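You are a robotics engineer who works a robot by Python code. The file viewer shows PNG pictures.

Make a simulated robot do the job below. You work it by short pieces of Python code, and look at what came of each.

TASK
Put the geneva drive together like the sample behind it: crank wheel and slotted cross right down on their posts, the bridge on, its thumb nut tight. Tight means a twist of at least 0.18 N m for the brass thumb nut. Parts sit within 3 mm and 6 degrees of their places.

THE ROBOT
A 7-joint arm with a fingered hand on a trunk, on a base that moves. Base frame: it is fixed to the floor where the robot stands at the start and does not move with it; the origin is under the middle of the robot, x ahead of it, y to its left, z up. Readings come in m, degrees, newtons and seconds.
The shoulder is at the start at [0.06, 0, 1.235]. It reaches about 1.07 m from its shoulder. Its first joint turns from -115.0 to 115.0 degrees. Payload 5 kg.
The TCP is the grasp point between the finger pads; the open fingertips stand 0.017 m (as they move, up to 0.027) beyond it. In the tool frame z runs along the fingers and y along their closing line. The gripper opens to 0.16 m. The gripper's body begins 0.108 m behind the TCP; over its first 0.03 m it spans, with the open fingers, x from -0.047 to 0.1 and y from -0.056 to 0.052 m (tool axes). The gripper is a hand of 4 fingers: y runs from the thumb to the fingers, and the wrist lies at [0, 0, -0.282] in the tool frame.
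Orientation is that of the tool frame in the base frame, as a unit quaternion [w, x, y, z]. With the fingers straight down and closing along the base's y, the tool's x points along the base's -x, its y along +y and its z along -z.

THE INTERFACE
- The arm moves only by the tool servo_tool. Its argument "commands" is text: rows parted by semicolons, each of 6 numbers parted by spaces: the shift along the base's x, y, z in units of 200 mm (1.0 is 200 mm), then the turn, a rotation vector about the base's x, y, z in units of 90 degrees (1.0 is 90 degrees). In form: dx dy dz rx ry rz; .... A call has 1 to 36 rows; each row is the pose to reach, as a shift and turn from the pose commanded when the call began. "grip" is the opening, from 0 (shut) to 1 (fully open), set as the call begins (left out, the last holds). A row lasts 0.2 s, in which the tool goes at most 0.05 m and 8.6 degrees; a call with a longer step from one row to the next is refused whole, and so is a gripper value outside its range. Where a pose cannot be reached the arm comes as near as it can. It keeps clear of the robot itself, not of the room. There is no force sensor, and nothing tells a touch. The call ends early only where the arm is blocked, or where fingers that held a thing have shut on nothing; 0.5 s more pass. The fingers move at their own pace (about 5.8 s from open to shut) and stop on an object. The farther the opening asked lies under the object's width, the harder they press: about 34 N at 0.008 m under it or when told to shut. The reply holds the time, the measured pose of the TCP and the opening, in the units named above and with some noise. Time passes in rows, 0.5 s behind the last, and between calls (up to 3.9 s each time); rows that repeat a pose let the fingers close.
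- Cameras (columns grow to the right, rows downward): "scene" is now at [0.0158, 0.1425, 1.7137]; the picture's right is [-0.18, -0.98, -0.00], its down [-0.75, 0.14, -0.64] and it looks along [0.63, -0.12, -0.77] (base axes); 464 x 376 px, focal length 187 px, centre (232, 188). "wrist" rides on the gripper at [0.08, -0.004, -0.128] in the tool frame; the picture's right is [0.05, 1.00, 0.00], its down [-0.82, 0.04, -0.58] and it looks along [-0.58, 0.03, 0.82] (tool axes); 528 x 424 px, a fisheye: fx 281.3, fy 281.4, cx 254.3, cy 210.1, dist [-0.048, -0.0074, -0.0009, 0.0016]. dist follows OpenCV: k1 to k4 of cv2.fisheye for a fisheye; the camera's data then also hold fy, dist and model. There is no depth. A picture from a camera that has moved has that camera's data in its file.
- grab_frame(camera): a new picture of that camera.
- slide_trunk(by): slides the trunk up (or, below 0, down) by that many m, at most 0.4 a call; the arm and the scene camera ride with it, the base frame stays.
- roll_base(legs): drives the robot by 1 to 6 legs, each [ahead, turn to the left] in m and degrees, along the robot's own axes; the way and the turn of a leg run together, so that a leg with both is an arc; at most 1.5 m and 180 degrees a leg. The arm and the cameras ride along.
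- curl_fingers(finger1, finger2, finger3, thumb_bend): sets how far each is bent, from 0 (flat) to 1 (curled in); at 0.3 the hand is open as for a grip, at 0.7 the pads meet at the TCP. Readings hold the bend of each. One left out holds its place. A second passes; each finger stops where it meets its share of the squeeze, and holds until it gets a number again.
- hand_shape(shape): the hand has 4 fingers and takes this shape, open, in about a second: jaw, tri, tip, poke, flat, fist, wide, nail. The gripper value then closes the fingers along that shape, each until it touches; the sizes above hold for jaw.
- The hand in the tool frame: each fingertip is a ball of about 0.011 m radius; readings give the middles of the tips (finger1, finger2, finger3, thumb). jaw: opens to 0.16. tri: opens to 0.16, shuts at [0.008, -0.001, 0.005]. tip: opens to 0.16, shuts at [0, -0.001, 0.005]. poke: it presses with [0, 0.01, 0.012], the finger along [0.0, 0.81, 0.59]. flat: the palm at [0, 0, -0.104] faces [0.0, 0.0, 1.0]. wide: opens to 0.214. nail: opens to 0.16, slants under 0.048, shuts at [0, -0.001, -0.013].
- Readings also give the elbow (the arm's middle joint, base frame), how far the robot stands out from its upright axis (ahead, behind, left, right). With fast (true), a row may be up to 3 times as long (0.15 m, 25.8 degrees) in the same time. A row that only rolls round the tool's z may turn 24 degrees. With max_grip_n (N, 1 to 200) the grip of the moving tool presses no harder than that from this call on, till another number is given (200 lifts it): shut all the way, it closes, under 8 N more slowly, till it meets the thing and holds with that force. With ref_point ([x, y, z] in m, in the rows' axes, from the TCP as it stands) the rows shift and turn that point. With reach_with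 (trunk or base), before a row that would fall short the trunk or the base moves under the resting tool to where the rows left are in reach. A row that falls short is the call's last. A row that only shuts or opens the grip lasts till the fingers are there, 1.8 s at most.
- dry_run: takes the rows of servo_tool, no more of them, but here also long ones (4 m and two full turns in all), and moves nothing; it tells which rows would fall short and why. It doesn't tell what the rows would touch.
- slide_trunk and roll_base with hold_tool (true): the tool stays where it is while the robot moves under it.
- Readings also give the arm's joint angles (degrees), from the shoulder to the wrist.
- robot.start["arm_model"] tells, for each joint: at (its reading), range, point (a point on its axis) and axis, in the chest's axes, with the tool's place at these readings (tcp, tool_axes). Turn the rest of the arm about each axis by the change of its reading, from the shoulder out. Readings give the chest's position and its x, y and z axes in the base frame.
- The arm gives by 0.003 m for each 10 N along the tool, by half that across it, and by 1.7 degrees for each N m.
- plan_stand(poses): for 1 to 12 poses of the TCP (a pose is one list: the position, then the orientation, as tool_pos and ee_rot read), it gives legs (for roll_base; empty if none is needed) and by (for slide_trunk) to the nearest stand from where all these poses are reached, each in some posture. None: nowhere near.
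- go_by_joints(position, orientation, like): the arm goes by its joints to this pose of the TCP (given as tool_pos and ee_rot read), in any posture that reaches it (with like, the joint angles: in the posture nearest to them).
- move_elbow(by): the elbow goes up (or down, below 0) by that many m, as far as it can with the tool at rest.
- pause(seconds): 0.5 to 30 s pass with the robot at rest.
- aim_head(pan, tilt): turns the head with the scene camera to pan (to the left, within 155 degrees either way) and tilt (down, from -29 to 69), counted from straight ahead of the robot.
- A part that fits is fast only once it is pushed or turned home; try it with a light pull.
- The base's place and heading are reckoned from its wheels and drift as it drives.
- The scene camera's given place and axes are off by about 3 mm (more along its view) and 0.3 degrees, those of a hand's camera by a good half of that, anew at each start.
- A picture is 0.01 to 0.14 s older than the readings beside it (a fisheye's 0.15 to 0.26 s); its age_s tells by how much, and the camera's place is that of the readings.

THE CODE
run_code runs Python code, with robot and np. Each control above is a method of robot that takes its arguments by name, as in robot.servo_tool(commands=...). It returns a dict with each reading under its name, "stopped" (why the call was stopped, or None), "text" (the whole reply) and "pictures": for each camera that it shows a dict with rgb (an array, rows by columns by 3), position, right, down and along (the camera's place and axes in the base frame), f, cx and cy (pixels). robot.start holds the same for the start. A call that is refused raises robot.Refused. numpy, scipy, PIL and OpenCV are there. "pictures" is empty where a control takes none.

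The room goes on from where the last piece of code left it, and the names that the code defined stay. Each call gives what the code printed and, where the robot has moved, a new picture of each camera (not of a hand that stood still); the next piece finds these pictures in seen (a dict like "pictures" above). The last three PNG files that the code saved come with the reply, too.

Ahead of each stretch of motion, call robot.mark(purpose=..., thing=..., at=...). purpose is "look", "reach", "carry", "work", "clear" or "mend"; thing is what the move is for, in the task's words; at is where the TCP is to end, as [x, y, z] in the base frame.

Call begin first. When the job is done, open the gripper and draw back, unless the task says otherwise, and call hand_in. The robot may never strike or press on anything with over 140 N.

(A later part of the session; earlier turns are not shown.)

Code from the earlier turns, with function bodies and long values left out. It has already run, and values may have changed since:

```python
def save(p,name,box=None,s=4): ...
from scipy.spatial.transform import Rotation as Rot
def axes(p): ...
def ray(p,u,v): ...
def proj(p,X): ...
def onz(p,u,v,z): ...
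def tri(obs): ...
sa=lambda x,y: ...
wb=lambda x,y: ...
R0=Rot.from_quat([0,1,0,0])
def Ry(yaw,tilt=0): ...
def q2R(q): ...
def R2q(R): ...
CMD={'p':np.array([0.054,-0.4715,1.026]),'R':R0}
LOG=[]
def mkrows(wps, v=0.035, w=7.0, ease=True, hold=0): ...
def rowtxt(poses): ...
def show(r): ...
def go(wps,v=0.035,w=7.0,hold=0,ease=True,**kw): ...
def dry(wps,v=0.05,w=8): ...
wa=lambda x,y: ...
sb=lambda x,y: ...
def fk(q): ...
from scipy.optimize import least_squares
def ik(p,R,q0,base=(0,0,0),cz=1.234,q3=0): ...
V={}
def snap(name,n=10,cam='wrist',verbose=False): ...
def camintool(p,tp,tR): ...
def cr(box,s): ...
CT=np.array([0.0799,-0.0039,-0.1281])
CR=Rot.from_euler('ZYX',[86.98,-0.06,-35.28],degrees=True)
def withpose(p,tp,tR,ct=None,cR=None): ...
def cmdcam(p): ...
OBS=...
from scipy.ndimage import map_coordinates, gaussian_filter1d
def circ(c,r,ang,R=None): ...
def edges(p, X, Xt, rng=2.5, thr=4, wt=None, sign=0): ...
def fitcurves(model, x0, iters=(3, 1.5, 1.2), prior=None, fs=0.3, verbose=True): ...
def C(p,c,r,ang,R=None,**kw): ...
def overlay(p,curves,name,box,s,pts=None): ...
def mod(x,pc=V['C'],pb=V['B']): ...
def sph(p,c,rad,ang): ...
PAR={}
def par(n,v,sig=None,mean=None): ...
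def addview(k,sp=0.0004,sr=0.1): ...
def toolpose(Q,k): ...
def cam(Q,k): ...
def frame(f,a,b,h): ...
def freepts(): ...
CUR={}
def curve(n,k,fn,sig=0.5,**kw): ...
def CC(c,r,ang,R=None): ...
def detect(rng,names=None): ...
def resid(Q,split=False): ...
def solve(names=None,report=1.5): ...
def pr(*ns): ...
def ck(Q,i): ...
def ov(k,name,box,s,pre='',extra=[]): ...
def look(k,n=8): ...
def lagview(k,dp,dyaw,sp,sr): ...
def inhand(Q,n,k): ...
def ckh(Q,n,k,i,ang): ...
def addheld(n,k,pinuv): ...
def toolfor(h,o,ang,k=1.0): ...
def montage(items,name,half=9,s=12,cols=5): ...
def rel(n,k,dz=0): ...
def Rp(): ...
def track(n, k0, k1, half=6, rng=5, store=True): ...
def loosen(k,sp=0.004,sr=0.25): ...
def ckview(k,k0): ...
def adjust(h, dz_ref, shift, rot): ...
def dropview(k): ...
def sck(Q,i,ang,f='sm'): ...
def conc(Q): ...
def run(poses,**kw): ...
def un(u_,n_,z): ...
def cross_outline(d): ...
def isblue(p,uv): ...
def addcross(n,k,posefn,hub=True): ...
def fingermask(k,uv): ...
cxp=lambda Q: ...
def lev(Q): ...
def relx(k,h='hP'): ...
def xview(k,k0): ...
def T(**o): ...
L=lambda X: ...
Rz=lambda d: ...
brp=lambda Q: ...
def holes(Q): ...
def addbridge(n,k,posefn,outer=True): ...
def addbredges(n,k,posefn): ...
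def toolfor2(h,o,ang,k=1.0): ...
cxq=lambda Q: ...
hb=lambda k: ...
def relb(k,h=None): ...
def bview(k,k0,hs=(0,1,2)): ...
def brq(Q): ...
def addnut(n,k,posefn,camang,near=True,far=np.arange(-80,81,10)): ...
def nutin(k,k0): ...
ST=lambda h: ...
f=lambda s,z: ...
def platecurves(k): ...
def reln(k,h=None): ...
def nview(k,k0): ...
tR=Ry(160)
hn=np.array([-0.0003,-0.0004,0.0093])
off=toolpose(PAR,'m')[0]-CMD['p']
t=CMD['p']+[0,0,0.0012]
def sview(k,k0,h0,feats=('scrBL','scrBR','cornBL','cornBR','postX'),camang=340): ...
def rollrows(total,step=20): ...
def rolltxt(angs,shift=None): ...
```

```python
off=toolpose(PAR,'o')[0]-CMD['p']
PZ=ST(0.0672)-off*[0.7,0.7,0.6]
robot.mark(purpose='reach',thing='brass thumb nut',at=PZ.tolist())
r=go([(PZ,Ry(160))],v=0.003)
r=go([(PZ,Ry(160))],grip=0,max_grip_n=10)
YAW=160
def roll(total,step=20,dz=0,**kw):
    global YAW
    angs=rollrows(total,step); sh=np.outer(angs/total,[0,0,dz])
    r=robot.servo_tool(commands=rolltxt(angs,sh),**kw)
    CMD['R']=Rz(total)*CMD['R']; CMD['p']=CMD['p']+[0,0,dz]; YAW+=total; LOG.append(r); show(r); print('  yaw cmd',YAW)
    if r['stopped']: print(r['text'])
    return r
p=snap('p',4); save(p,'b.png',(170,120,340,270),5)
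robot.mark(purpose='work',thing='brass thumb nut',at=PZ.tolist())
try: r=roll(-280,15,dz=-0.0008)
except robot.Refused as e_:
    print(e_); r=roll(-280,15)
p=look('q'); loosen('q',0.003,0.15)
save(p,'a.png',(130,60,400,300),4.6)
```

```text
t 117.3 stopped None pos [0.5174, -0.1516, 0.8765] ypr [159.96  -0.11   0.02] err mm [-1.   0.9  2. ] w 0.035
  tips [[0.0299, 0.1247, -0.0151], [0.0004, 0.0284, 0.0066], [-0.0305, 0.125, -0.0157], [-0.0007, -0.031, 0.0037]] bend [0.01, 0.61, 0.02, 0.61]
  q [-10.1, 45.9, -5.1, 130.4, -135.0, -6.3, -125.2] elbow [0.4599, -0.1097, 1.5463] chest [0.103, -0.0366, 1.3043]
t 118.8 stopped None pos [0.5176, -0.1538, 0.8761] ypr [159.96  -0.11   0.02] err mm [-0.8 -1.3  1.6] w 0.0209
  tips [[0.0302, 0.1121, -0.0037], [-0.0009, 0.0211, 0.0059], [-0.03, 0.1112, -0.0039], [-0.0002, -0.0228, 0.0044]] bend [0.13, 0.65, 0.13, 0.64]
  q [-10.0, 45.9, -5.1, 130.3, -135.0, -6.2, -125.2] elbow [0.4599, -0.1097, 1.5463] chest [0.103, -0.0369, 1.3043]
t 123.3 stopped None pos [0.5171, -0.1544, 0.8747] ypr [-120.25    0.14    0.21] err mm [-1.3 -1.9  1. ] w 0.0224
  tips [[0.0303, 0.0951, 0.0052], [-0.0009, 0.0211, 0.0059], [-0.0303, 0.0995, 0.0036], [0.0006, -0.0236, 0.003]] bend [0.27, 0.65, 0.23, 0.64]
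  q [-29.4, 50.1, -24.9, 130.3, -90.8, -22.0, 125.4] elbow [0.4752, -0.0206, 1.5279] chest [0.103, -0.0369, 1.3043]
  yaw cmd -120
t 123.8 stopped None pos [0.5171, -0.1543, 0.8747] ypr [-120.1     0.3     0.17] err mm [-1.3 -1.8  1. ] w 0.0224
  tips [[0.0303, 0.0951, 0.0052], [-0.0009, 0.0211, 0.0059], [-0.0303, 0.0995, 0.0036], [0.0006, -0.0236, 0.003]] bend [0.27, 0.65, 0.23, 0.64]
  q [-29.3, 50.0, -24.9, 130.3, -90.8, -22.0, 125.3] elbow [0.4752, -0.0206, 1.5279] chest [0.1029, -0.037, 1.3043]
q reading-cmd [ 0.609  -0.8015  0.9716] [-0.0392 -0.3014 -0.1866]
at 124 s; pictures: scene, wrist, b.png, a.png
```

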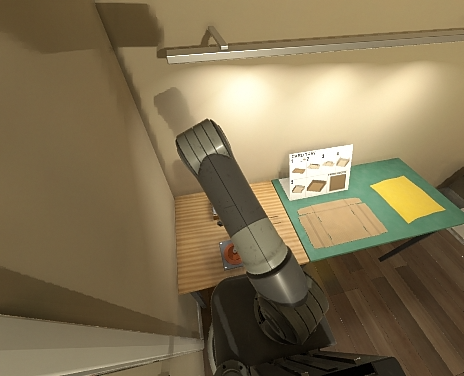

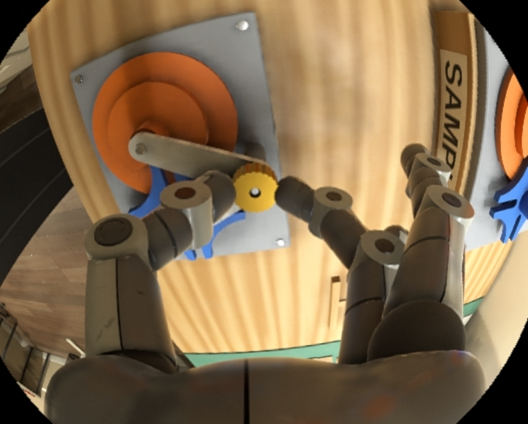

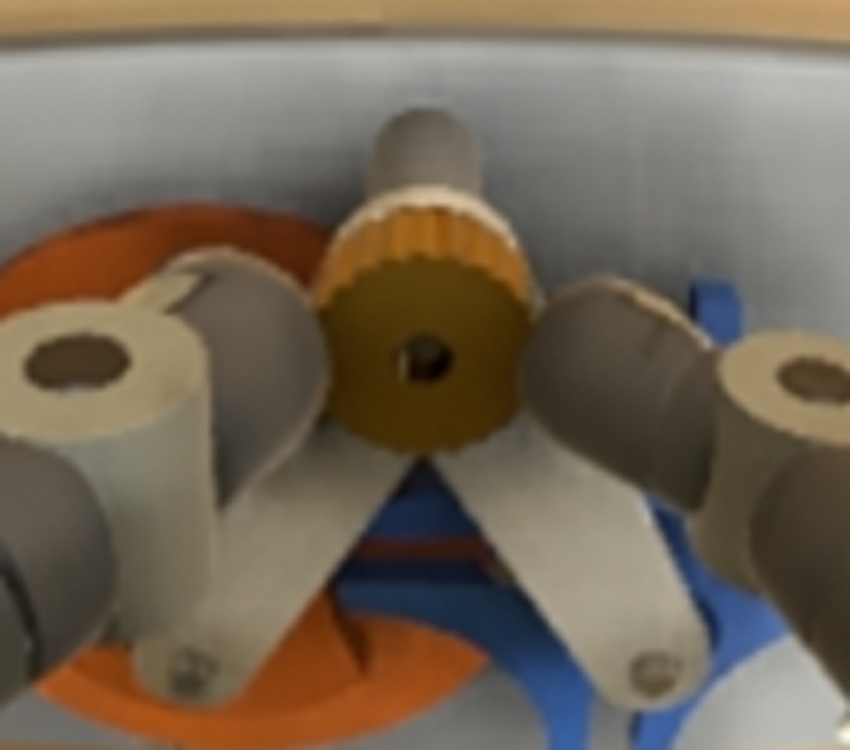

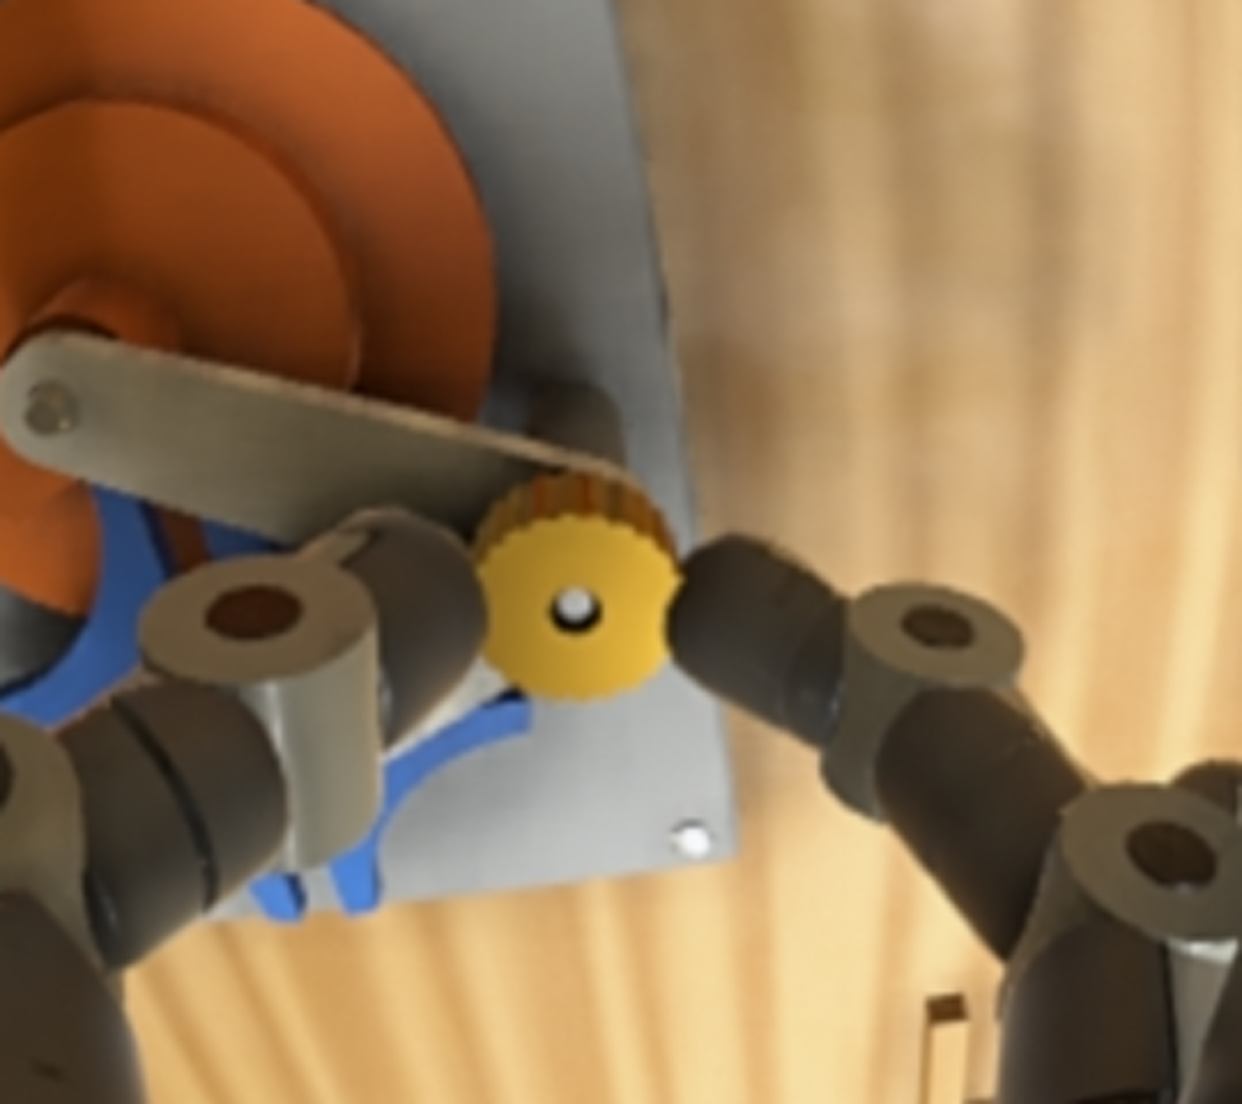

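```python
qa=cr((130,60),4.6)
for k in 'lmn': dropview(k)
OBS['scrBR']['q']=qa(690,839); OBS['cornBR']['q']=qa(740,861); OBS['postC']['q']=qa(45,411)
for n_ in('scrBL','cornBL','cornFL'): track(n_,'G','q')
solve(['vq'],0)
curve('pck0q','q',lambda Q:sck(Q,0,np.r_[np.arange(125,225,6)],'pl'))
detect(2,['pck0q']); solve(['vq'],0)
def nutheight(k,h0,far=np.arange(-50,51,10)):
    par('s'+k,[0,0,h0,0,0],[.00015,.00015,.01,.02,.02]); camang=YAW+180
    fn=lambda Q:(frame(Q['pl'],Q['stud'][0]+Q['s'+k][0],Q['stud'][1]+Q['s'+k][1],Q['s'+k][2]),Rot.from_rotvec(Rp().apply([*Q['s'+k][3:],0])))
    addnut('s'+k,k,fn,camang,far=far); del CUR['s'+k+k+'h']
    for rng in(3,2,1.5): detect(rng,['s'+k+k]); solve(['s'+k],0)
    pr('s'+k); tp,tRm=toolpose(PAR,k); print('nut top in tool',tRm.inv().apply(fn(PAR)[0]-tp),'true-cmd',Rp().inv().apply(tp-V[k]['cp']),'tcp h',tp[2]-PAR['pl'][2])
nutheight('q',0.059)
ov('q','a.png',(220,150,300,225),12,extra=[circ(ST(0.0564),0.0025,np.arange(0,360,20))])
montage([(n_,'q') for n_ in('scrBL','scrBR','scrFL','postC','cornBL','cornFL','cornBR')],'c.png')
```

```text
track scrBL [2.3 0.1] 0.79
  track cornBL [ 3.5 -1.3] 0.91
  track cornFL [0.6 0.6] 0.87
sq [ -0.04  -0.24  59.19 -16.36   9.56] +- [ 0.15  0.15  0.34 18.42 15.32]
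nut top in tool [0.0007 0.0009 0.0063] true-cmd [ 0.0005 -0.0009 -0.0003] tcp h 0.0654517905490215
at 124 s; pictures: a.png, c.png
```

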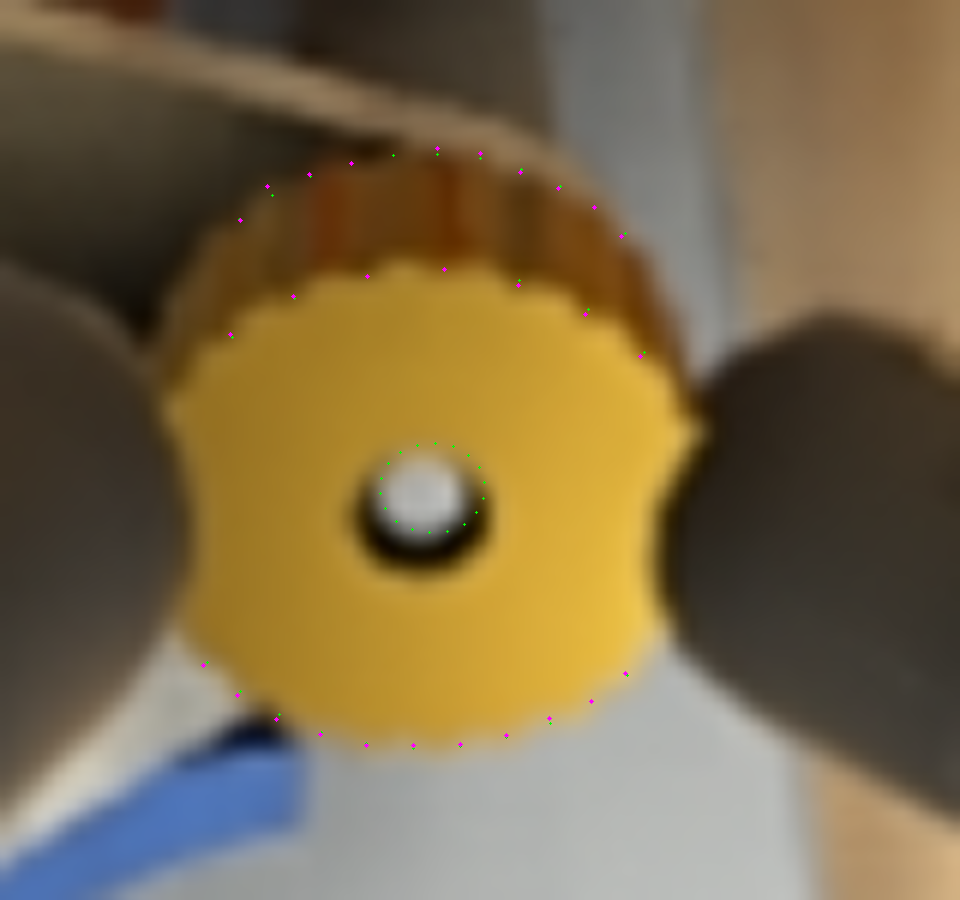

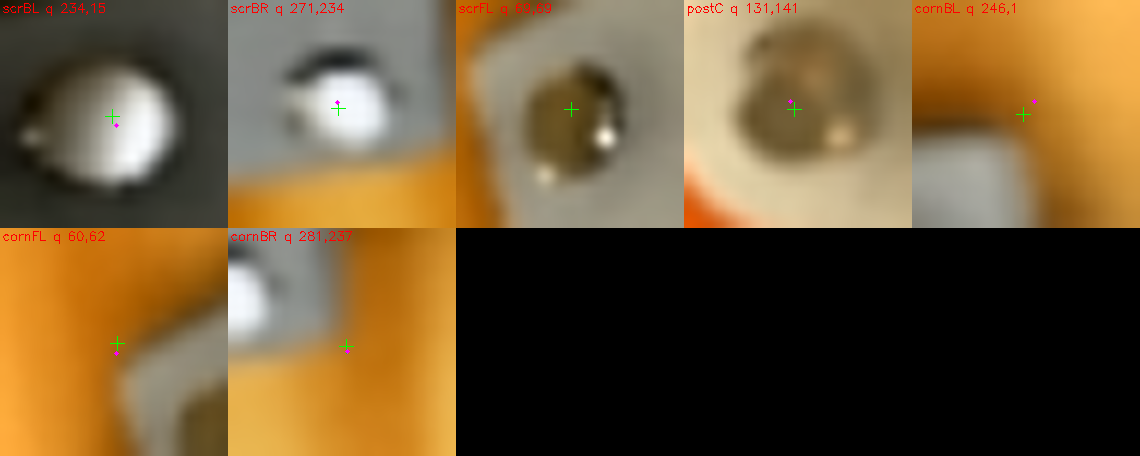

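```python
def windback(total,up=0.0015,net=0.0):
    global YAW
    angs=np.r_[0,rollrows(total,22)]; s=angs/total
    z=np.minimum(1,np.minimum(s*6,(1-s)*6))*up+net*s
    r=robot.servo_tool(commands=rolltxt(angs,np.outer(z,[0,0,1])),grip=0.225)
    CMD['R']=Rz(total)*CMD['R']; CMD['p']=CMD['p']+[0,0,net]; YAW+=total; LOG.append(r); show(r)
    if r['stopped']: print(r['text'])
    return r
robot.mark(purpose='work',thing='brass thumb nut',at=CMD['p'].tolist())
r=windback(280)
sview('r','o',0.0588)
```

```text
t 128.1 stopped None pos [0.5184, -0.1524, 0.874] ypr [160.19   0.15   0.21] err mm [0.  0.1 0.3] w 0.0356
  tips [[0.0292, 0.1255, -0.0151], [0.0, 0.0282, 0.0065], [-0.0303, 0.1232, -0.0125], [0.0003, -0.0297, 0.0037]] bend [0.01, 0.61, 0.02, 0.61]
  q [-10.9, 46.2, -5.7, 130.2, -131.5, -6.2, -128.5] elbow [0.4599, -0.107, 1.5438] chest [0.1031, -0.0366, 1.3048]
t 128.6 stopped None pos [0.5183, -0.1526, 0.874] ypr [159.96   0.15   0.21] err mm [-0.1 -0.1  0.3] w 0.0356
  tips [[0.0292, 0.1255, -0.0151], [0.0, 0.0282, 0.0065], [-0.0303, 0.1232, -0.0125], [0.0003, -0.0297, 0.0037]] bend [0.01, 0.61, 0.02, 0.61]
  q [-10.8, 46.2, -5.7, 130.2, -131.4, -6.2, -128.3] elbow [0.4643, -0.1086, 1.5447] chest [0.103, -0.0368, 1.3048]
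r reading-cmd [0.7597 1.1243 1.8283] [-0.3138  0.032  -0.2628]
  track scrBL [0.  0.5] 0.94
  track scrBR [0.1 0.5] 0.94
  track cornBL [0.  0.3] 0.99
  track cornBR [0.2 0.5] 0.98
  track postX [0.8 0.3] 0.95
sr [ 0.12  0.18 59.53  1.63 -5.67] +- [ 0.1   0.35  0.6  18.53 27.79]
nut top in tool [0.0002 0.0013 0.0068] true-cmd [-0.0011  0.0005  0.0006]
at 129 s; pictures: scene, wrist, a.png
```

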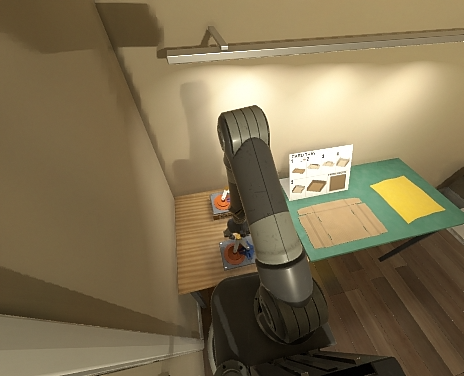

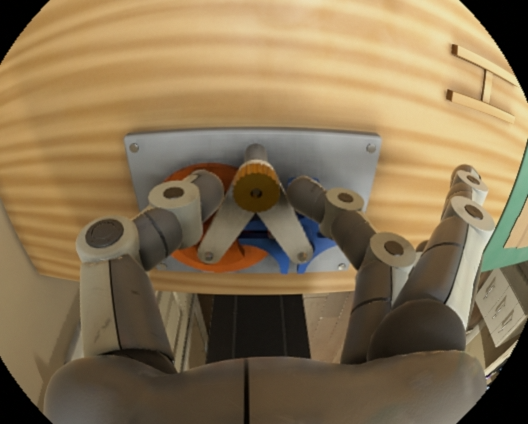

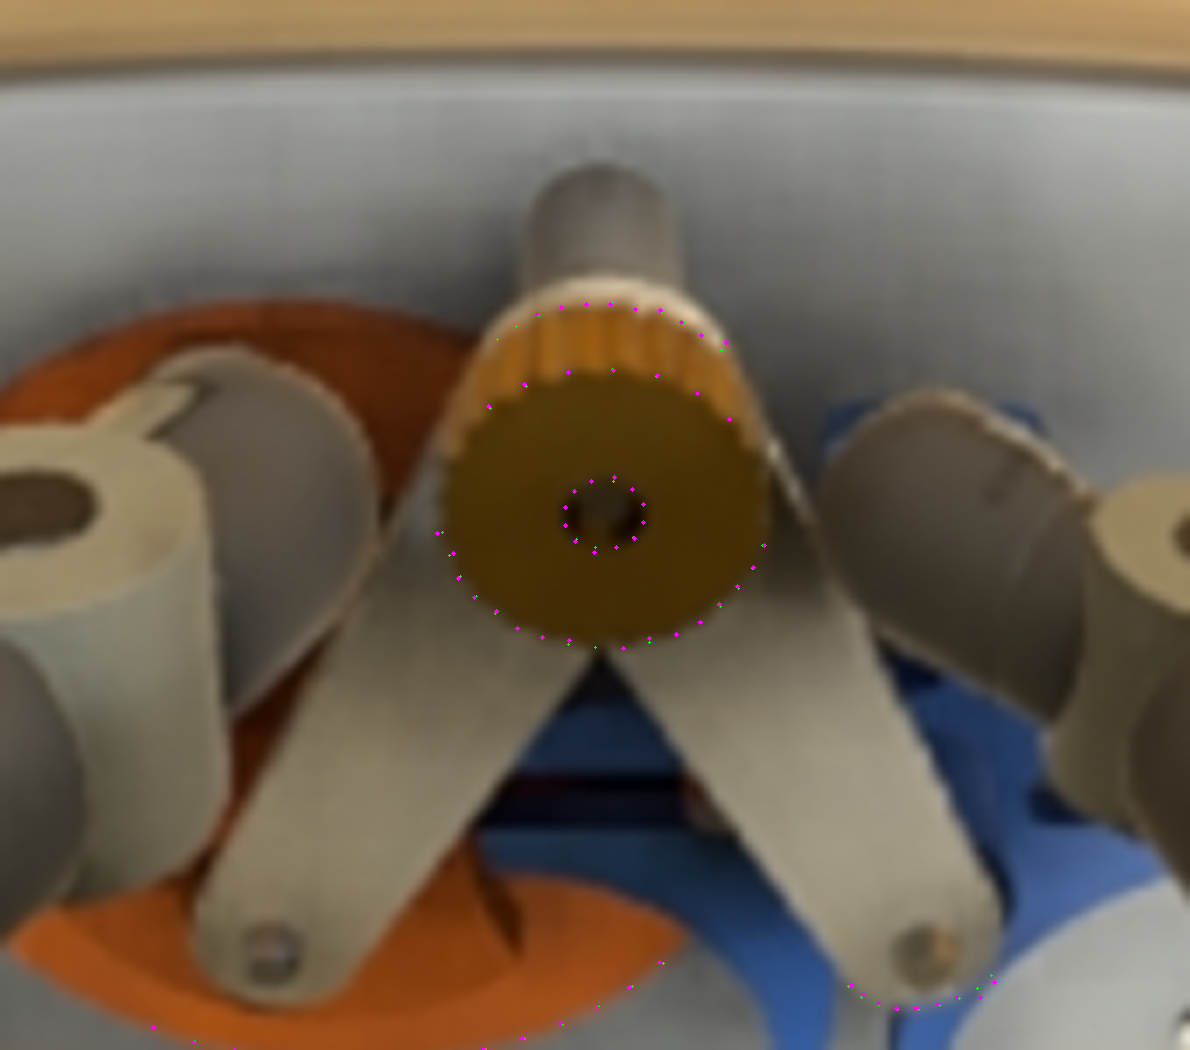

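```python
def endview(k,k0,h0):
    p=look(k); loosen(k,0.003,0.15); PAR['v'+k]=PAR['v'+k0].copy()
    for n in('scrBL','scrBR','cornBL','cornBR','cornFL','postC'):
        if k0 in OBS[n]: track(n,k0,k)
    solve(['v'+k],0); curve('pck0'+k,k,lambda Q:sck(Q,0,np.r_[np.arange(125,225,6)],'pl')); detect(1.5,['pck0'+k]); solve(['v'+k],0)
    nutheight(k,h0); ov(k,'a.png',(220,150,300,225),12)
r=go([(CMD['p'],CMD['R'])],grip=0,max_grip_n=12)
r=roll(-280,18)
endview('s','q',0.058)
```

```text
t 130.1 stopped None pos [0.5189, -0.1531, 0.8731] ypr [159.85   0.15   0.21] err mm [ 0.5 -0.6 -0.6] w 0.0214
  tips [[0.0303, 0.112, -0.0048], [-0.0003, 0.0207, 0.0058], [-0.0298, 0.1068, -0.0006], [0.0006, -0.0225, 0.0042]] bend [0.12, 0.65, 0.15, 0.64]
  q [-10.8, 46.3, -5.7, 130.2, -131.4, -6.1, -128.3] elbow [0.4638, -0.1076, 1.5409] chest [0.103, -0.0369, 1.3048]
t 134.0 stopped None pos [0.5193, -0.1533, 0.8729] ypr [-120.16   -0.06    0.1 ] err mm [ 0.9 -0.8 -0.8] w 0.0208
  tips [[0.03, 0.0951, 0.0043], [0.0001, 0.0205, 0.006], [-0.0305, 0.1022, 0.0017], [-0.0001, -0.0239, 0.0036]] bend [0.27, 0.65, 0.19, 0.64]
  q [-29.4, 50.3, -24.8, 130.1, -91.4, -21.8, 125.9] elbow [0.4768, -0.0211, 1.5239] chest [0.103, -0.0367, 1.3048]
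  yaw cmd -120
t 134.5 stopped None pos [0.5193, -0.1533, 0.8729] ypr [-120.     -0.06    0.1 ] err mm [ 0.9 -0.8 -0.8] w 0.0208
  tips [[0.03, 0.0951, 0.0043], [0.0001, 0.0205, 0.006], [-0.0305, 0.1022, 0.0017], [-0.0001, -0.0239, 0.0036]] bend [0.27, 0.65, 0.19, 0.64]
  q [-29.3, 50.3, -24.7, 130.1, -91.4, -21.8, 125.8] elbow [0.4768, -0.0211, 1.5239] chest [0.103, -0.0367, 1.3048]
s reading-cmd [ 1.5366  0.1542 -0.8597] [-0.1785 -0.1508 -0.1341]
  track scrBL [-0.4 -0.3] 0.99
  track scrBR [-0.2 -0.2] 0.91
  track cornBL [-0.5 -0.1] 0.99
  track cornBR [-0.3 -0.2] 0.99
  track cornFL [-0.3 -0.3] 1.0
  track postC [-0.6 -0.3] 0.97
ss [ -0.03  -0.32  58.3  -27.25   3.73] +- [ 0.15  0.17  0.34 20.92 15.12]
nut top in tool [0.0002 0.0004 0.0063] true-cmd [ 0.0003 -0.0003 -0.0012] tcp h 0.0645459484798282
at 135 s; pictures: scene, wrist, a.png
```

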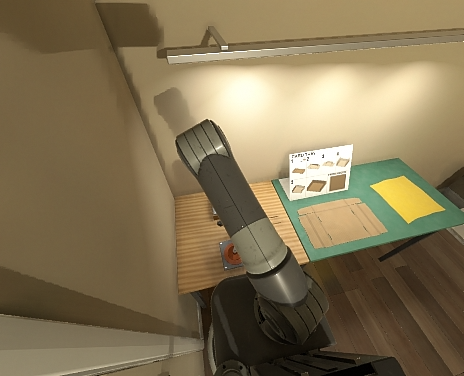

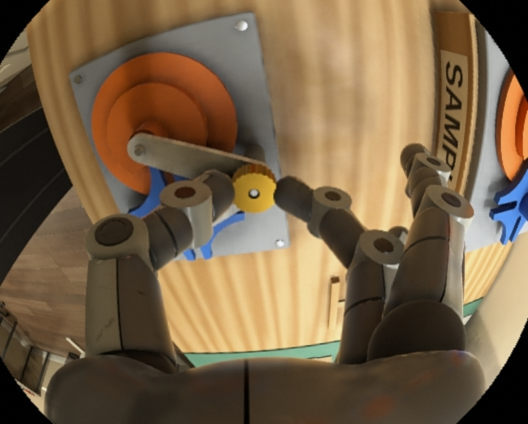

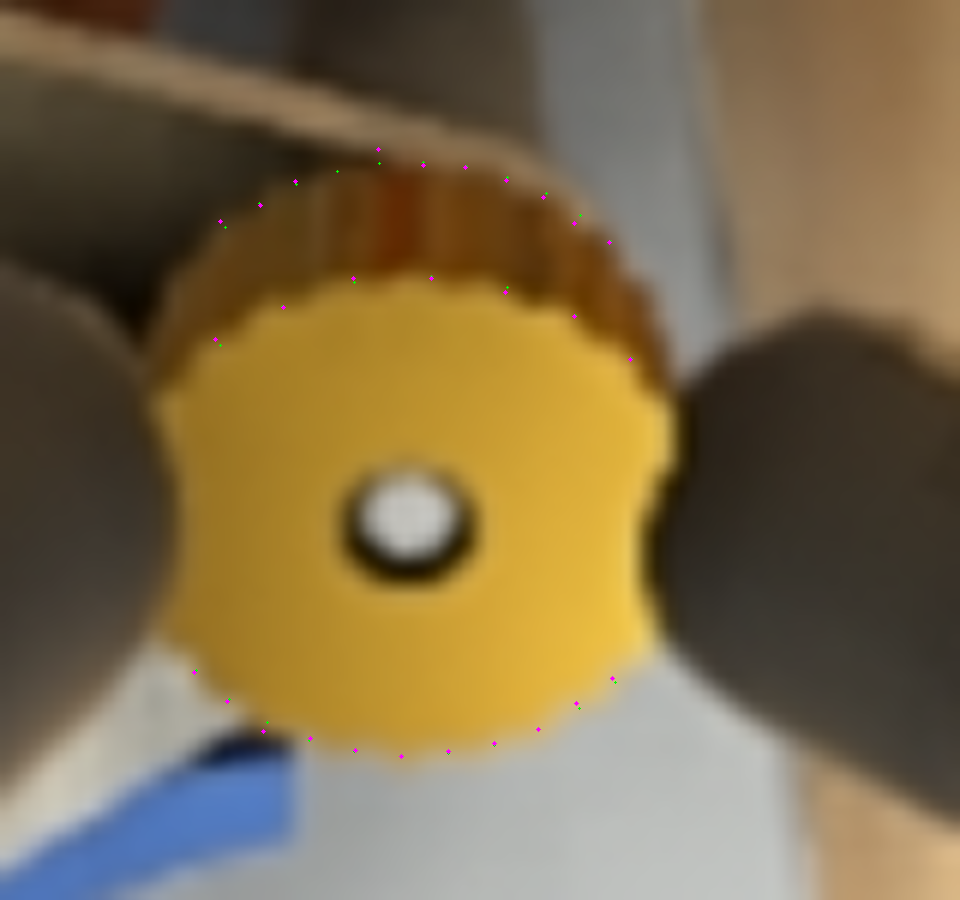

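```python
r=windback(280)
r=go([(CMD['p'],CMD['R'])],grip=0,max_grip_n=12)
p=snap('t0',4); save(p,'b.png',(220,150,300,225),9)
r=roll(-280,18)
endview('t','s',0.0574)
```

```text
t 138.8 stopped None pos [0.5179, -0.1524, 0.8753] ypr [160.55  -0.02  -0.11] err mm [-0.5  0.1  1.6] w 0.0367
  tips [[0.03, 0.1246, -0.0154], [0.0003, 0.0297, 0.0059], [-0.0301, 0.1254, -0.0149], [-0.0001, -0.0314, 0.0035]] bend [0.02, 0.61, 0.01, 0.61]
  q [-9.4, 46.1, -4.6, 130.2, -137.1, -5.9, -124.0] elbow [0.4598, -0.114, 1.5453] chest [0.1049, -0.0371, 1.3054]
t 140.3 stopped None pos [0.5176, -0.1527, 0.875] ypr [160.19  -0.04  -0.23] err mm [-0.8 -0.2  1.3] w 0.0232
  tips [[0.0296, 0.1113, -0.0042], [0.0, 0.0224, 0.0065], [-0.0298, 0.1123, -0.0053], [-0.0008, -0.0234, 0.0038]] bend [0.12, 0.65, 0.13, 0.64]
  q [-9.3, 46.1, -4.5, 130.2, -136.9, -5.9, -123.9] elbow [0.4598, -0.1175, 1.5436] chest [0.1031, -0.0367, 1.3048]
t 144.1 stopped None pos [0.5177, -0.1536, 0.8731] ypr [-120.41   -0.31    0.08] err mm [-0.7 -1.1 -0.6] w 0.0226
  tips [[0.03, 0.0935, 0.0042], [0.0, 0.0224, 0.0065], [-0.0293, 0.0945, 0.0033], [-0.0008, -0.0234, 0.0038]] bend [0.27, 0.65, 0.27, 0.65]
  q [-29.6, 50.2, -24.9, 130.2, -91.7, -21.6, 126.5] elbow [0.4769, -0.0196, 1.5232] chest [0.103, -0.0369, 1.3048]
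  yaw cmd -120
t 144.6 stopped None pos [0.5178, -0.1536, 0.8731] ypr [-120.     -0.21    0.14] err mm [-0.6 -1.1 -0.6] w 0.0226
  tips [[0.03, 0.0935, 0.0042], [0.0, 0.0224, 0.0065], [-0.0293, 0.0945, 0.0033], [-0.0008, -0.0234, 0.0038]] bend [0.27, 0.65, 0.27, 0.65]
  q [-29.5, 50.2, -24.8, 130.2, -91.7, -21.6, 126.2] elbow [0.4769, -0.0196, 1.5232] chest [0.103, -0.037, 1.3048]
t reading-cmd [-0.333  -0.7052  0.5763] [-0.3286  0.0814 -0.0943]
  track scrBL [ 0.3 -0.1] 0.99
  track scrBR [0.4 0.2] 0.99
  track cornBL [ 0.  -0.2] 0.96
  track cornBR [0.6 0.3] 0.99
  track cornFL [0.  0.3] 0.99
  track postC [0.3 0.6] 0.95
st [ -0.02  -0.27  57.87 -16.76   7.08] +- [ 0.14  0.16  0.34 18.65 15.29]
nut top in tool [0.001  0.0013 0.007 ] true-cmd [ 0.0008 -0.0014 -0.0009] tcp h 0.06486536761256434
at 145 s; pictures: scene, wrist, b.png, a.png
```

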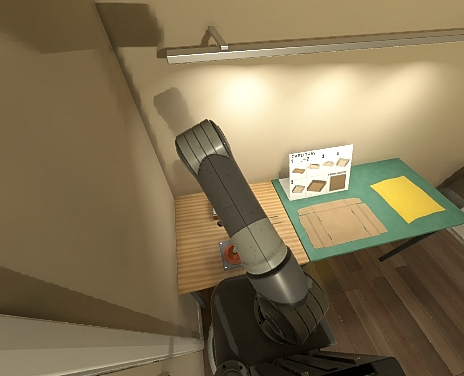

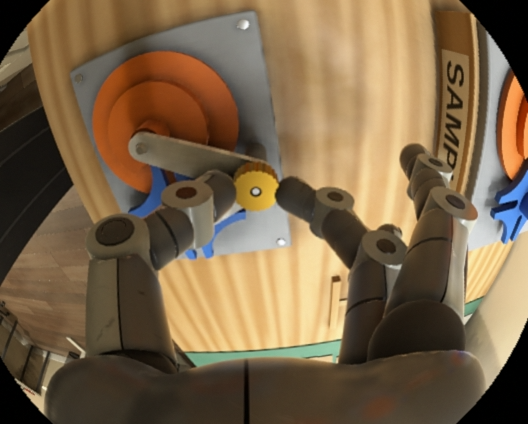

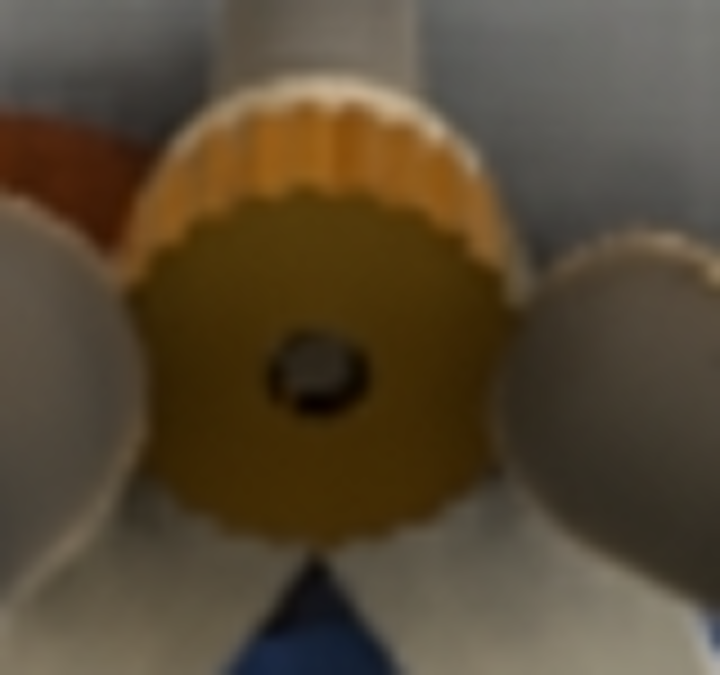

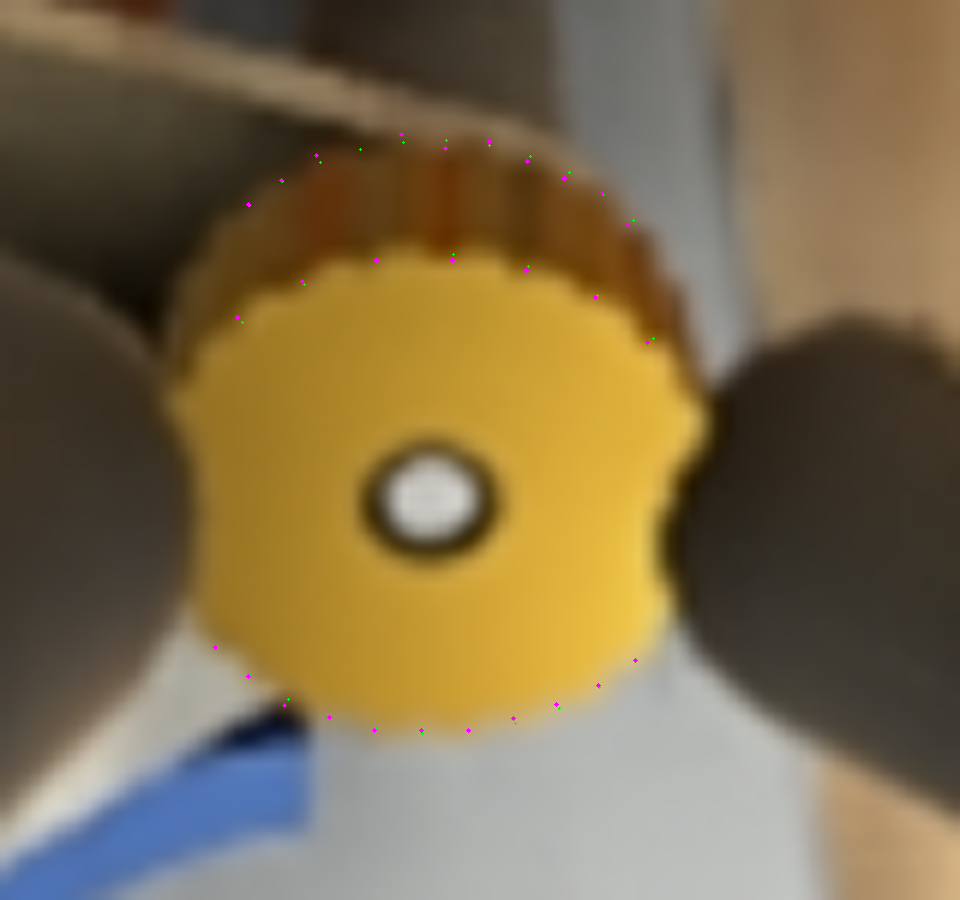

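```python
def knurl(k,z=0.007,N=24,verbose=True,span=48):
    p=V[k]; pt=withpose(p,np.zeros(3),R0,CT+PAR['mt'],Rot.from_rotvec(PAR['mr'])*CR)   # hand-fixed frame, z up, camera at 180 deg
    ang=np.r_[np.arange(-span,span,1.5),np.arange(180-span,180+span,1.5)]
    c=onz(pt,255,191.5,-z)
    for rng in(4,2.5,2):
        e,nn,ok=edges(pt,*CC(c,0.0132,ang),rng,thr=2); X=np.array([onz(pt,*uv,-z) for uv in e])[ok]
        s=least_squares(lambda x:np.hypot(X[:,0]-x[0],X[:,1]-x[1])-x[2],[c[0],c[1],0.013],loss='soft_l1',f_scale=2e-4); c=np.r_[s.x[:2],-z]
    # intensity along the rim itself
    uv=proj(pt,circ(c,s.x[2],ang)); sm=lambda uv:np.stack([map_coordinates(pt['spl'][i],[uv[:,1],uv[:,0]],order=3,prefilter=False) for i in range(3)],-1)
    I,Ii,Io=sm(uv),sm(proj(pt,circ(c,s.x[2]-0.0014,ang))),sm(proj(pt,circ(c,s.x[2]+0.0014,ang)))
    d=Ii-Io; f=((I-Io)*d).sum(1)/((d*d).sum(1)+50); out=[]
    for m in(np.abs(ang)<90,np.abs(ang)>90):
        g=f[m]-gaussian_filter1d(f[m],6); out.append(np.array([(g*np.exp(1j*n*np.radians(ang[m]))).mean() for n in range(16,33)]))
    tot=out[0]+out[1]; i=N-16
    ph=np.degrees(np.angle(tot[i]))/N
    if verbose: print(k,'best N',16+np.argmax(np.abs(out[0])+np.abs(out[1])),'phase far/near/both',np.round([np.degrees(np.angle(o[i]))/N for o in(out[0],out[1],tot)],1),'amp',np.round([abs(out[0][i]),abs(out[1][i])],2),'c',np.round(c*1000,1),round(s.x[2]*1000,2))
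    return ph
for k in['h','i','j','k','p','q','r','s','t0','t']: knurl(k)
def studoff(k):
    p=V[k]; pt=withpose(p,np.zeros(3),R0,CT+PAR['mt'],Rot.from_rotvec(PAR['mr'])*CR); im=np.asarray(p['rgb'],float)[180:204,243:267]; yy,xx=np.mgrid[180:204,243:267]
    w=np.clip(im[...,2]-90,0,None); a=np.array([(w*xx).sum(),(w*yy).sum()])/w.sum()
    ch=im[...,0]-im[...,2]; m=np.hypot(xx-a[0],yy-a[1])<9; w=np.clip(np.median(ch[~m])*0.85-ch,0,None)*m; b=np.array([(w*xx).sum(),(w*yy).sum()])/w.sum()
    print(k,'stud tip minus hole px',np.round(a-b,2))
for k in 'qst': studoff(k)
```

```text
h best N 23 phase far/near/both [1.4 3.2 2.2] amp [0.06 0.05] c [-0.9 -0.8 -7. ] 12.98
i best N 24 phase far/near/both [2.2 4.2 3. ] amp [0.07 0.05] c [-1.  -0.9 -7. ] 13.01
j best N 24 phase far/near/both [2.6 3.9 3.1] amp [0.07 0.04] c [-1.1 -0.9 -7. ] 12.98
k best N 24 phase far/near/both [2.7 3.2 3. ] amp [0.04 0.06] c [-1.2 -0.9 -7. ] 12.93
p best N 24 phase far/near/both [4.3 5.2 4.9] amp [0.05 0.09] c [-1.1  0.4 -7. ] 13.17
q best N 24 phase far/near/both [7.3 6.6 6.7] amp [0.03 0.09] c [-0.3  0.6 -7. ] 13.38
r best N 24 phase far/near/both [-2.  -2.7 -2.5] amp [0.04 0.09] c [-0.   1.3 -7. ] 13.23
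s best N 24 phase far/near/both [2.3 1.2 1.5] amp [0.03 0.08] c [ 0.3 -0.1 -7. ] 13.32
t0 best N 24 phase far/near/both [6.5 6.5 6.5] amp [0.05 0.09] c [-1.2  0.7 -7. ] 13.12
t best N 24 phase far/near/both [-6.6 -7.  -6.9] amp [0.02 0.09] c [-1.1  1.  -7. ] 13.22
q stud tip minus hole px [ 0.22 -1.52]
s stud tip minus hole px [ 0.27 -0.86]
t stud tip minus hole px [ 0.2  -0.29]
at 145 s; pictures: none, as the robot has not moved
```

```python
NK=[0]
def ph_now():
    NK[0]+=1; k='n%d'%NK[0]; snap(k,5); return knurl(k,z=0.008)
def stroke(n=3,seg=97.5,F=12):
    r=go([(CMD['p'],CMD['R'])],grip=0,max_grip_n=F); p0=ph_now()
    for i in range(n):
        r=roll(-seg,20); p1=ph_now(); d=(p1-p0+7.5)%15-7.5; p0=p1; print('  >>> phase change',round(d,1))
        if abs(d-0.7)>2.6 or r['stopped'] or r['grip_width']<0.018: return True
    return False
r=windback(160-YAW)
slip=stroke(); print('slip',slip)
k='n%d'%NK[0]; save(V[k],'a.png',(200,140,320,235),9)
if not slip: studoff(k)
```

```text
t 148.9 stopped None pos [0.5188, -0.1515, 0.8736] ypr [160.3    0.17   0.32] err mm [ 0.4  1.  -0.1] w 0.0352
  tips [[0.0301, 0.1217, -0.0117], [0.0, 0.0278, 0.0052], [-0.0305, 0.1251, -0.0149], [-0.0001, -0.0301, 0.0039]] bend [0.03, 0.61, 0.01, 0.61]
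  q [-9.1, 46.0, -4.0, 130.3, -142.8, -5.1, -118.4] elbow [0.4584, -0.1166, 1.5477] chest [0.1032, -0.0367, 1.3044]
t 150.4 stopped None pos [0.5184, -0.152, 0.8733] ypr [159.96   0.15   0.21] err mm [ 0.   0.5 -0.4] w 0.0219
  tips [[0.0301, 0.1069, -0.001], [0.0002, 0.0207, 0.0065], [-0.03, 0.1126, -0.0039], [0.0002, -0.023, 0.0042]] bend [0.15, 0.65, 0.13, 0.64]
  q [-9.0, 46.1, -3.9, 130.3, -142.7, -5.1, -118.4] elbow [0.4597, -0.1155, 1.5455] chest [0.1031, -0.0368, 1.3044]
n1 best N 24 phase far/near/both [-2.2 -1.7 -1.9] amp [0.05 0.07] c [-0.2  0.4 -8. ] 13.21
t 152.0 stopped None pos [0.5187, -0.1519, 0.8732] ypr [62.26 -0.16  0.04] err mm [ 0.3  0.6 -0.5] w 0.0219
  tips [[0.0299, 0.0971, 0.0033], [0.0002, 0.0207, 0.0065], [-0.0306, 0.0944, 0.0048], [0.0002, -0.023, 0.0042]] bend [0.25, 0.65, 0.27, 0.64]
  q [-20.4, 47.6, -15.9, 130.2, -101.5, -14.1, -53.6] elbow [0.4735, -0.0644, 1.5384] chest [0.1032, -0.0366, 1.3044]
  yaw cmd 62.5
n2 best N 24 phase far/near/both [-1.6 -1.3 -1.4] amp [0.07 0.1 ] c [-0.3  0.4 -8. ] 13.18
  >>> phase change 0.5
t 153.6 stopped None pos [0.5189, -0.1519, 0.8731] ypr [-35.28   0.     0.  ] err mm [ 0.5  0.6 -0.6] w 0.0218
  tips [[0.0299, 0.0963, 0.004], [0.0002, 0.0207, 0.0065], [-0.0306, 0.0944, 0.0048], [0.0002, -0.023, 0.0042]] bend [0.25, 0.65, 0.27, 0.64]
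  q [-27.8, 49.5, -23.1, 130.2, -92.9, -20.2, 41.1] elbow [0.4762, -0.0294, 1.5262] chest [0.1033, -0.037, 1.3044]
  yaw cmd -35.0
n3 best N 24 phase far/near/both [-1.8 -2.1 -2.1] amp [0.02 0.08] c [-0.   0.2 -8. ] 13.33
  >>> phase change -0.7
t 155.6 stopped None pos [0.5181, -0.1529, 0.8732] ypr [-132.61   -0.15    0.06] err mm [-0.3 -0.4 -0.5] w 0.0215
  tips [[0.0299, 0.0963, 0.004], [0.0002, 0.0207, 0.0065], [-0.0306, 0.0944, 0.0048], [0.0002, -0.023, 0.0042]] bend [0.25, 0.65, 0.27, 0.64]
  q [-29.9, 50.3, -25.3, 130.1, -92.2, -22.2, 139.6] elbow [0.4765, -0.0208, 1.5255] chest [0.1032, -0.0369, 1.3044]
  yaw cmd -132.5
n4 best N 24 phase far/near/both [-3.2 -2.1 -2.4] amp [0.03 0.07] c [-0.4  0.5 -8. ] 13.2
  >>> phase change -0.4
slip False
n4 stud tip minus hole px [0.43 0.17]
at 156 s; pictures: scene, wrist, a.png
```

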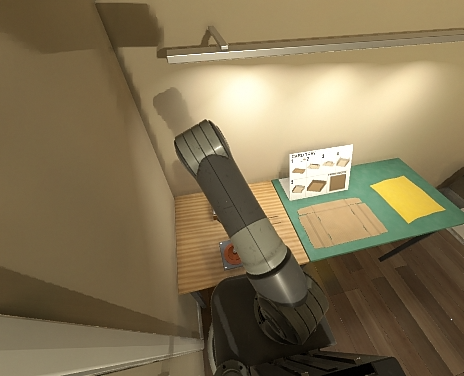

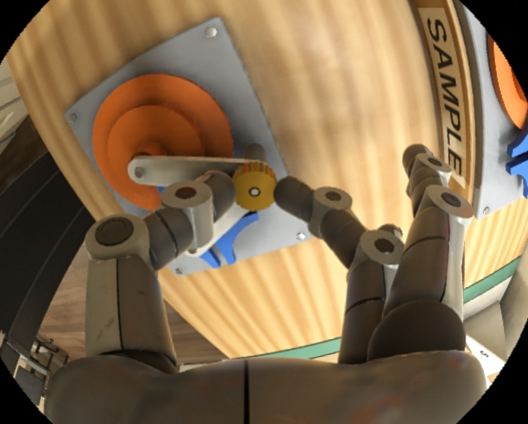

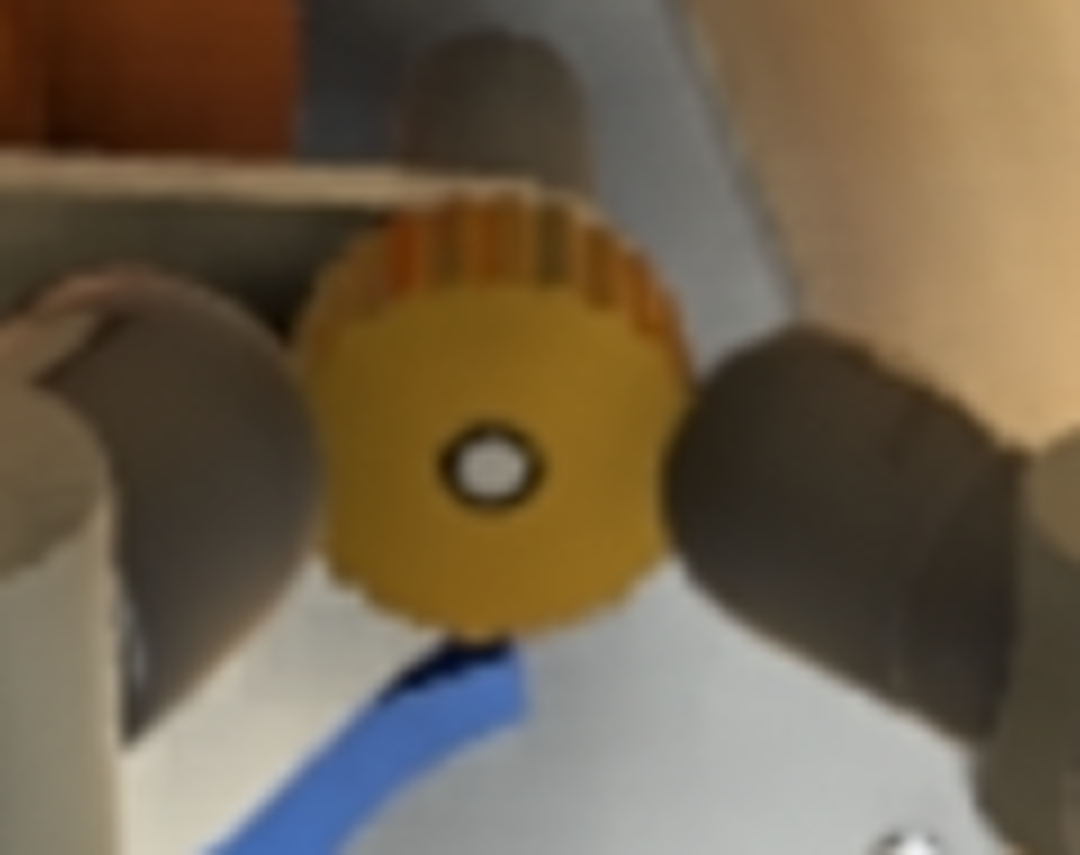

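```python
r=windback(160-YAW)
slip=stroke(); print('slip',slip)
k='n%d'%NK[0]; save(V[k],'a.png',(200,140,320,235),9)
if not slip: studoff(k)
```

```text
t 160.6 stopped None pos [0.5182, -0.1512, 0.8743] ypr [160.08   0.17   0.32] err mm [-0.2  1.3  0.6] w 0.0343
  tips [[0.0299, 0.1244, -0.0149], [0.0003, 0.0296, 0.0075], [-0.0294, 0.1242, -0.0142], [0.0, -0.0301, 0.0039]] bend [0.02, 0.61, 0.01, 0.61]
  q [-8.5, 46.2, -3.3, 130.3, -147.2, -4.6, -114.1] elbow [0.4613, -0.1201, 1.5454] chest [0.1036, -0.0367, 1.306]
t 162.1 stopped None pos [0.5181, -0.1514, 0.8743] ypr [160.08   0.15   0.21] err mm [-0.3  1.1  0.6] w 0.0231
  tips [[0.0296, 0.1122, -0.0052], [-0.0001, 0.0225, 0.0059], [-0.0296, 0.1126, -0.0045], [0.0, -0.0235, 0.0034]] bend [0.13, 0.65, 0.12, 0.65]
  q [-8.5, 46.2, -3.3, 130.3, -147.2, -4.6, -114.2] elbow [0.4613, -0.1201, 1.5454] chest [0.1036, -0.0368, 1.306]
n5 best N 24 phase far/near/both [6.4 5.8 6. ] amp [0.06 0.1 ] c [-1.3  0.9 -8. ] 13.13
t 163.7 stopped None pos [0.5187, -0.1513, 0.8734] ypr [62.36  0.12 -0.2 ] err mm [ 0.3  1.2 -0.3] w 0.0221
  tips [[0.03, 0.0954, 0.0042], [-0.0009, 0.0211, 0.0058], [-0.0294, 0.0947, 0.0048], [0.0, -0.0235, 0.0034]] bend [0.27, 0.65, 0.27, 0.64]
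  q [-20.4, 47.7, -15.6, 130.1, -101.9, -13.6, -53.4] elbow [0.4706, -0.0647, 1.5383] chest [0.1039, -0.0349, 1.3045]
  yaw cmd 62.5
n6 best N 24 phase far/near/both [6.4 6.1 6.2] amp [0.06 0.11] c [-1.3  0.7 -8. ] 13.05
  >>> phase change 0.2
t 165.3 stopped None pos [0.5196, -0.1531, 0.8739] ypr [-35.38  -0.18  -0.18] err mm [ 1.2 -0.6  0.2] w 0.0222
  tips [[0.03, 0.0954, 0.0042], [-0.0009, 0.0211, 0.0058], [-0.0294, 0.0947, 0.0048], [0.0, -0.0235, 0.0034]] bend [0.27, 0.65, 0.27, 0.64]
  q [-28.2, 49.8, -23.4, 130.1, -93.0, -20.3, 41.7] elbow [0.4759, -0.0253, 1.5278] chest [0.1035, -0.0379, 1.3061]
  yaw cmd -35.0
n7 best N 24 phase far/near/both [5.6 5.6 5.6] amp [0.03 0.08] c [-1.2  0.4 -8. ] 13.25
  >>> phase change -0.6
t 166.8 stopped None pos [0.5172, -0.1529, 0.873] ypr [-132.71   -0.21   -0.09] err mm [-1.2 -0.4 -0.7] w 0.0223
  tips [[0.03, 0.0954, 0.0042], [-0.0009, 0.0211, 0.0058], [-0.0294, 0.0947, 0.0048], [0.0, -0.0235, 0.0034]] bend [0.27, 0.65, 0.27, 0.65]
  q [-29.7, 50.4, -25.1, 130.1, -91.7, -22.1, 139.2] elbow [0.4783, -0.0178, 1.5256] chest [0.1032, -0.0381, 1.3061]
  yaw cmd -132.5
n8 best N 24 phase far/near/both [6.7 6.5 6.6] amp [0.05 0.09] c [-1.3  0.8 -8. ] 13.09
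  >>> phase change 1.0
slip False
n8 stud tip minus hole px [0.35 0.74]
at 167 s; pictures: scene, wrist, a.png
```

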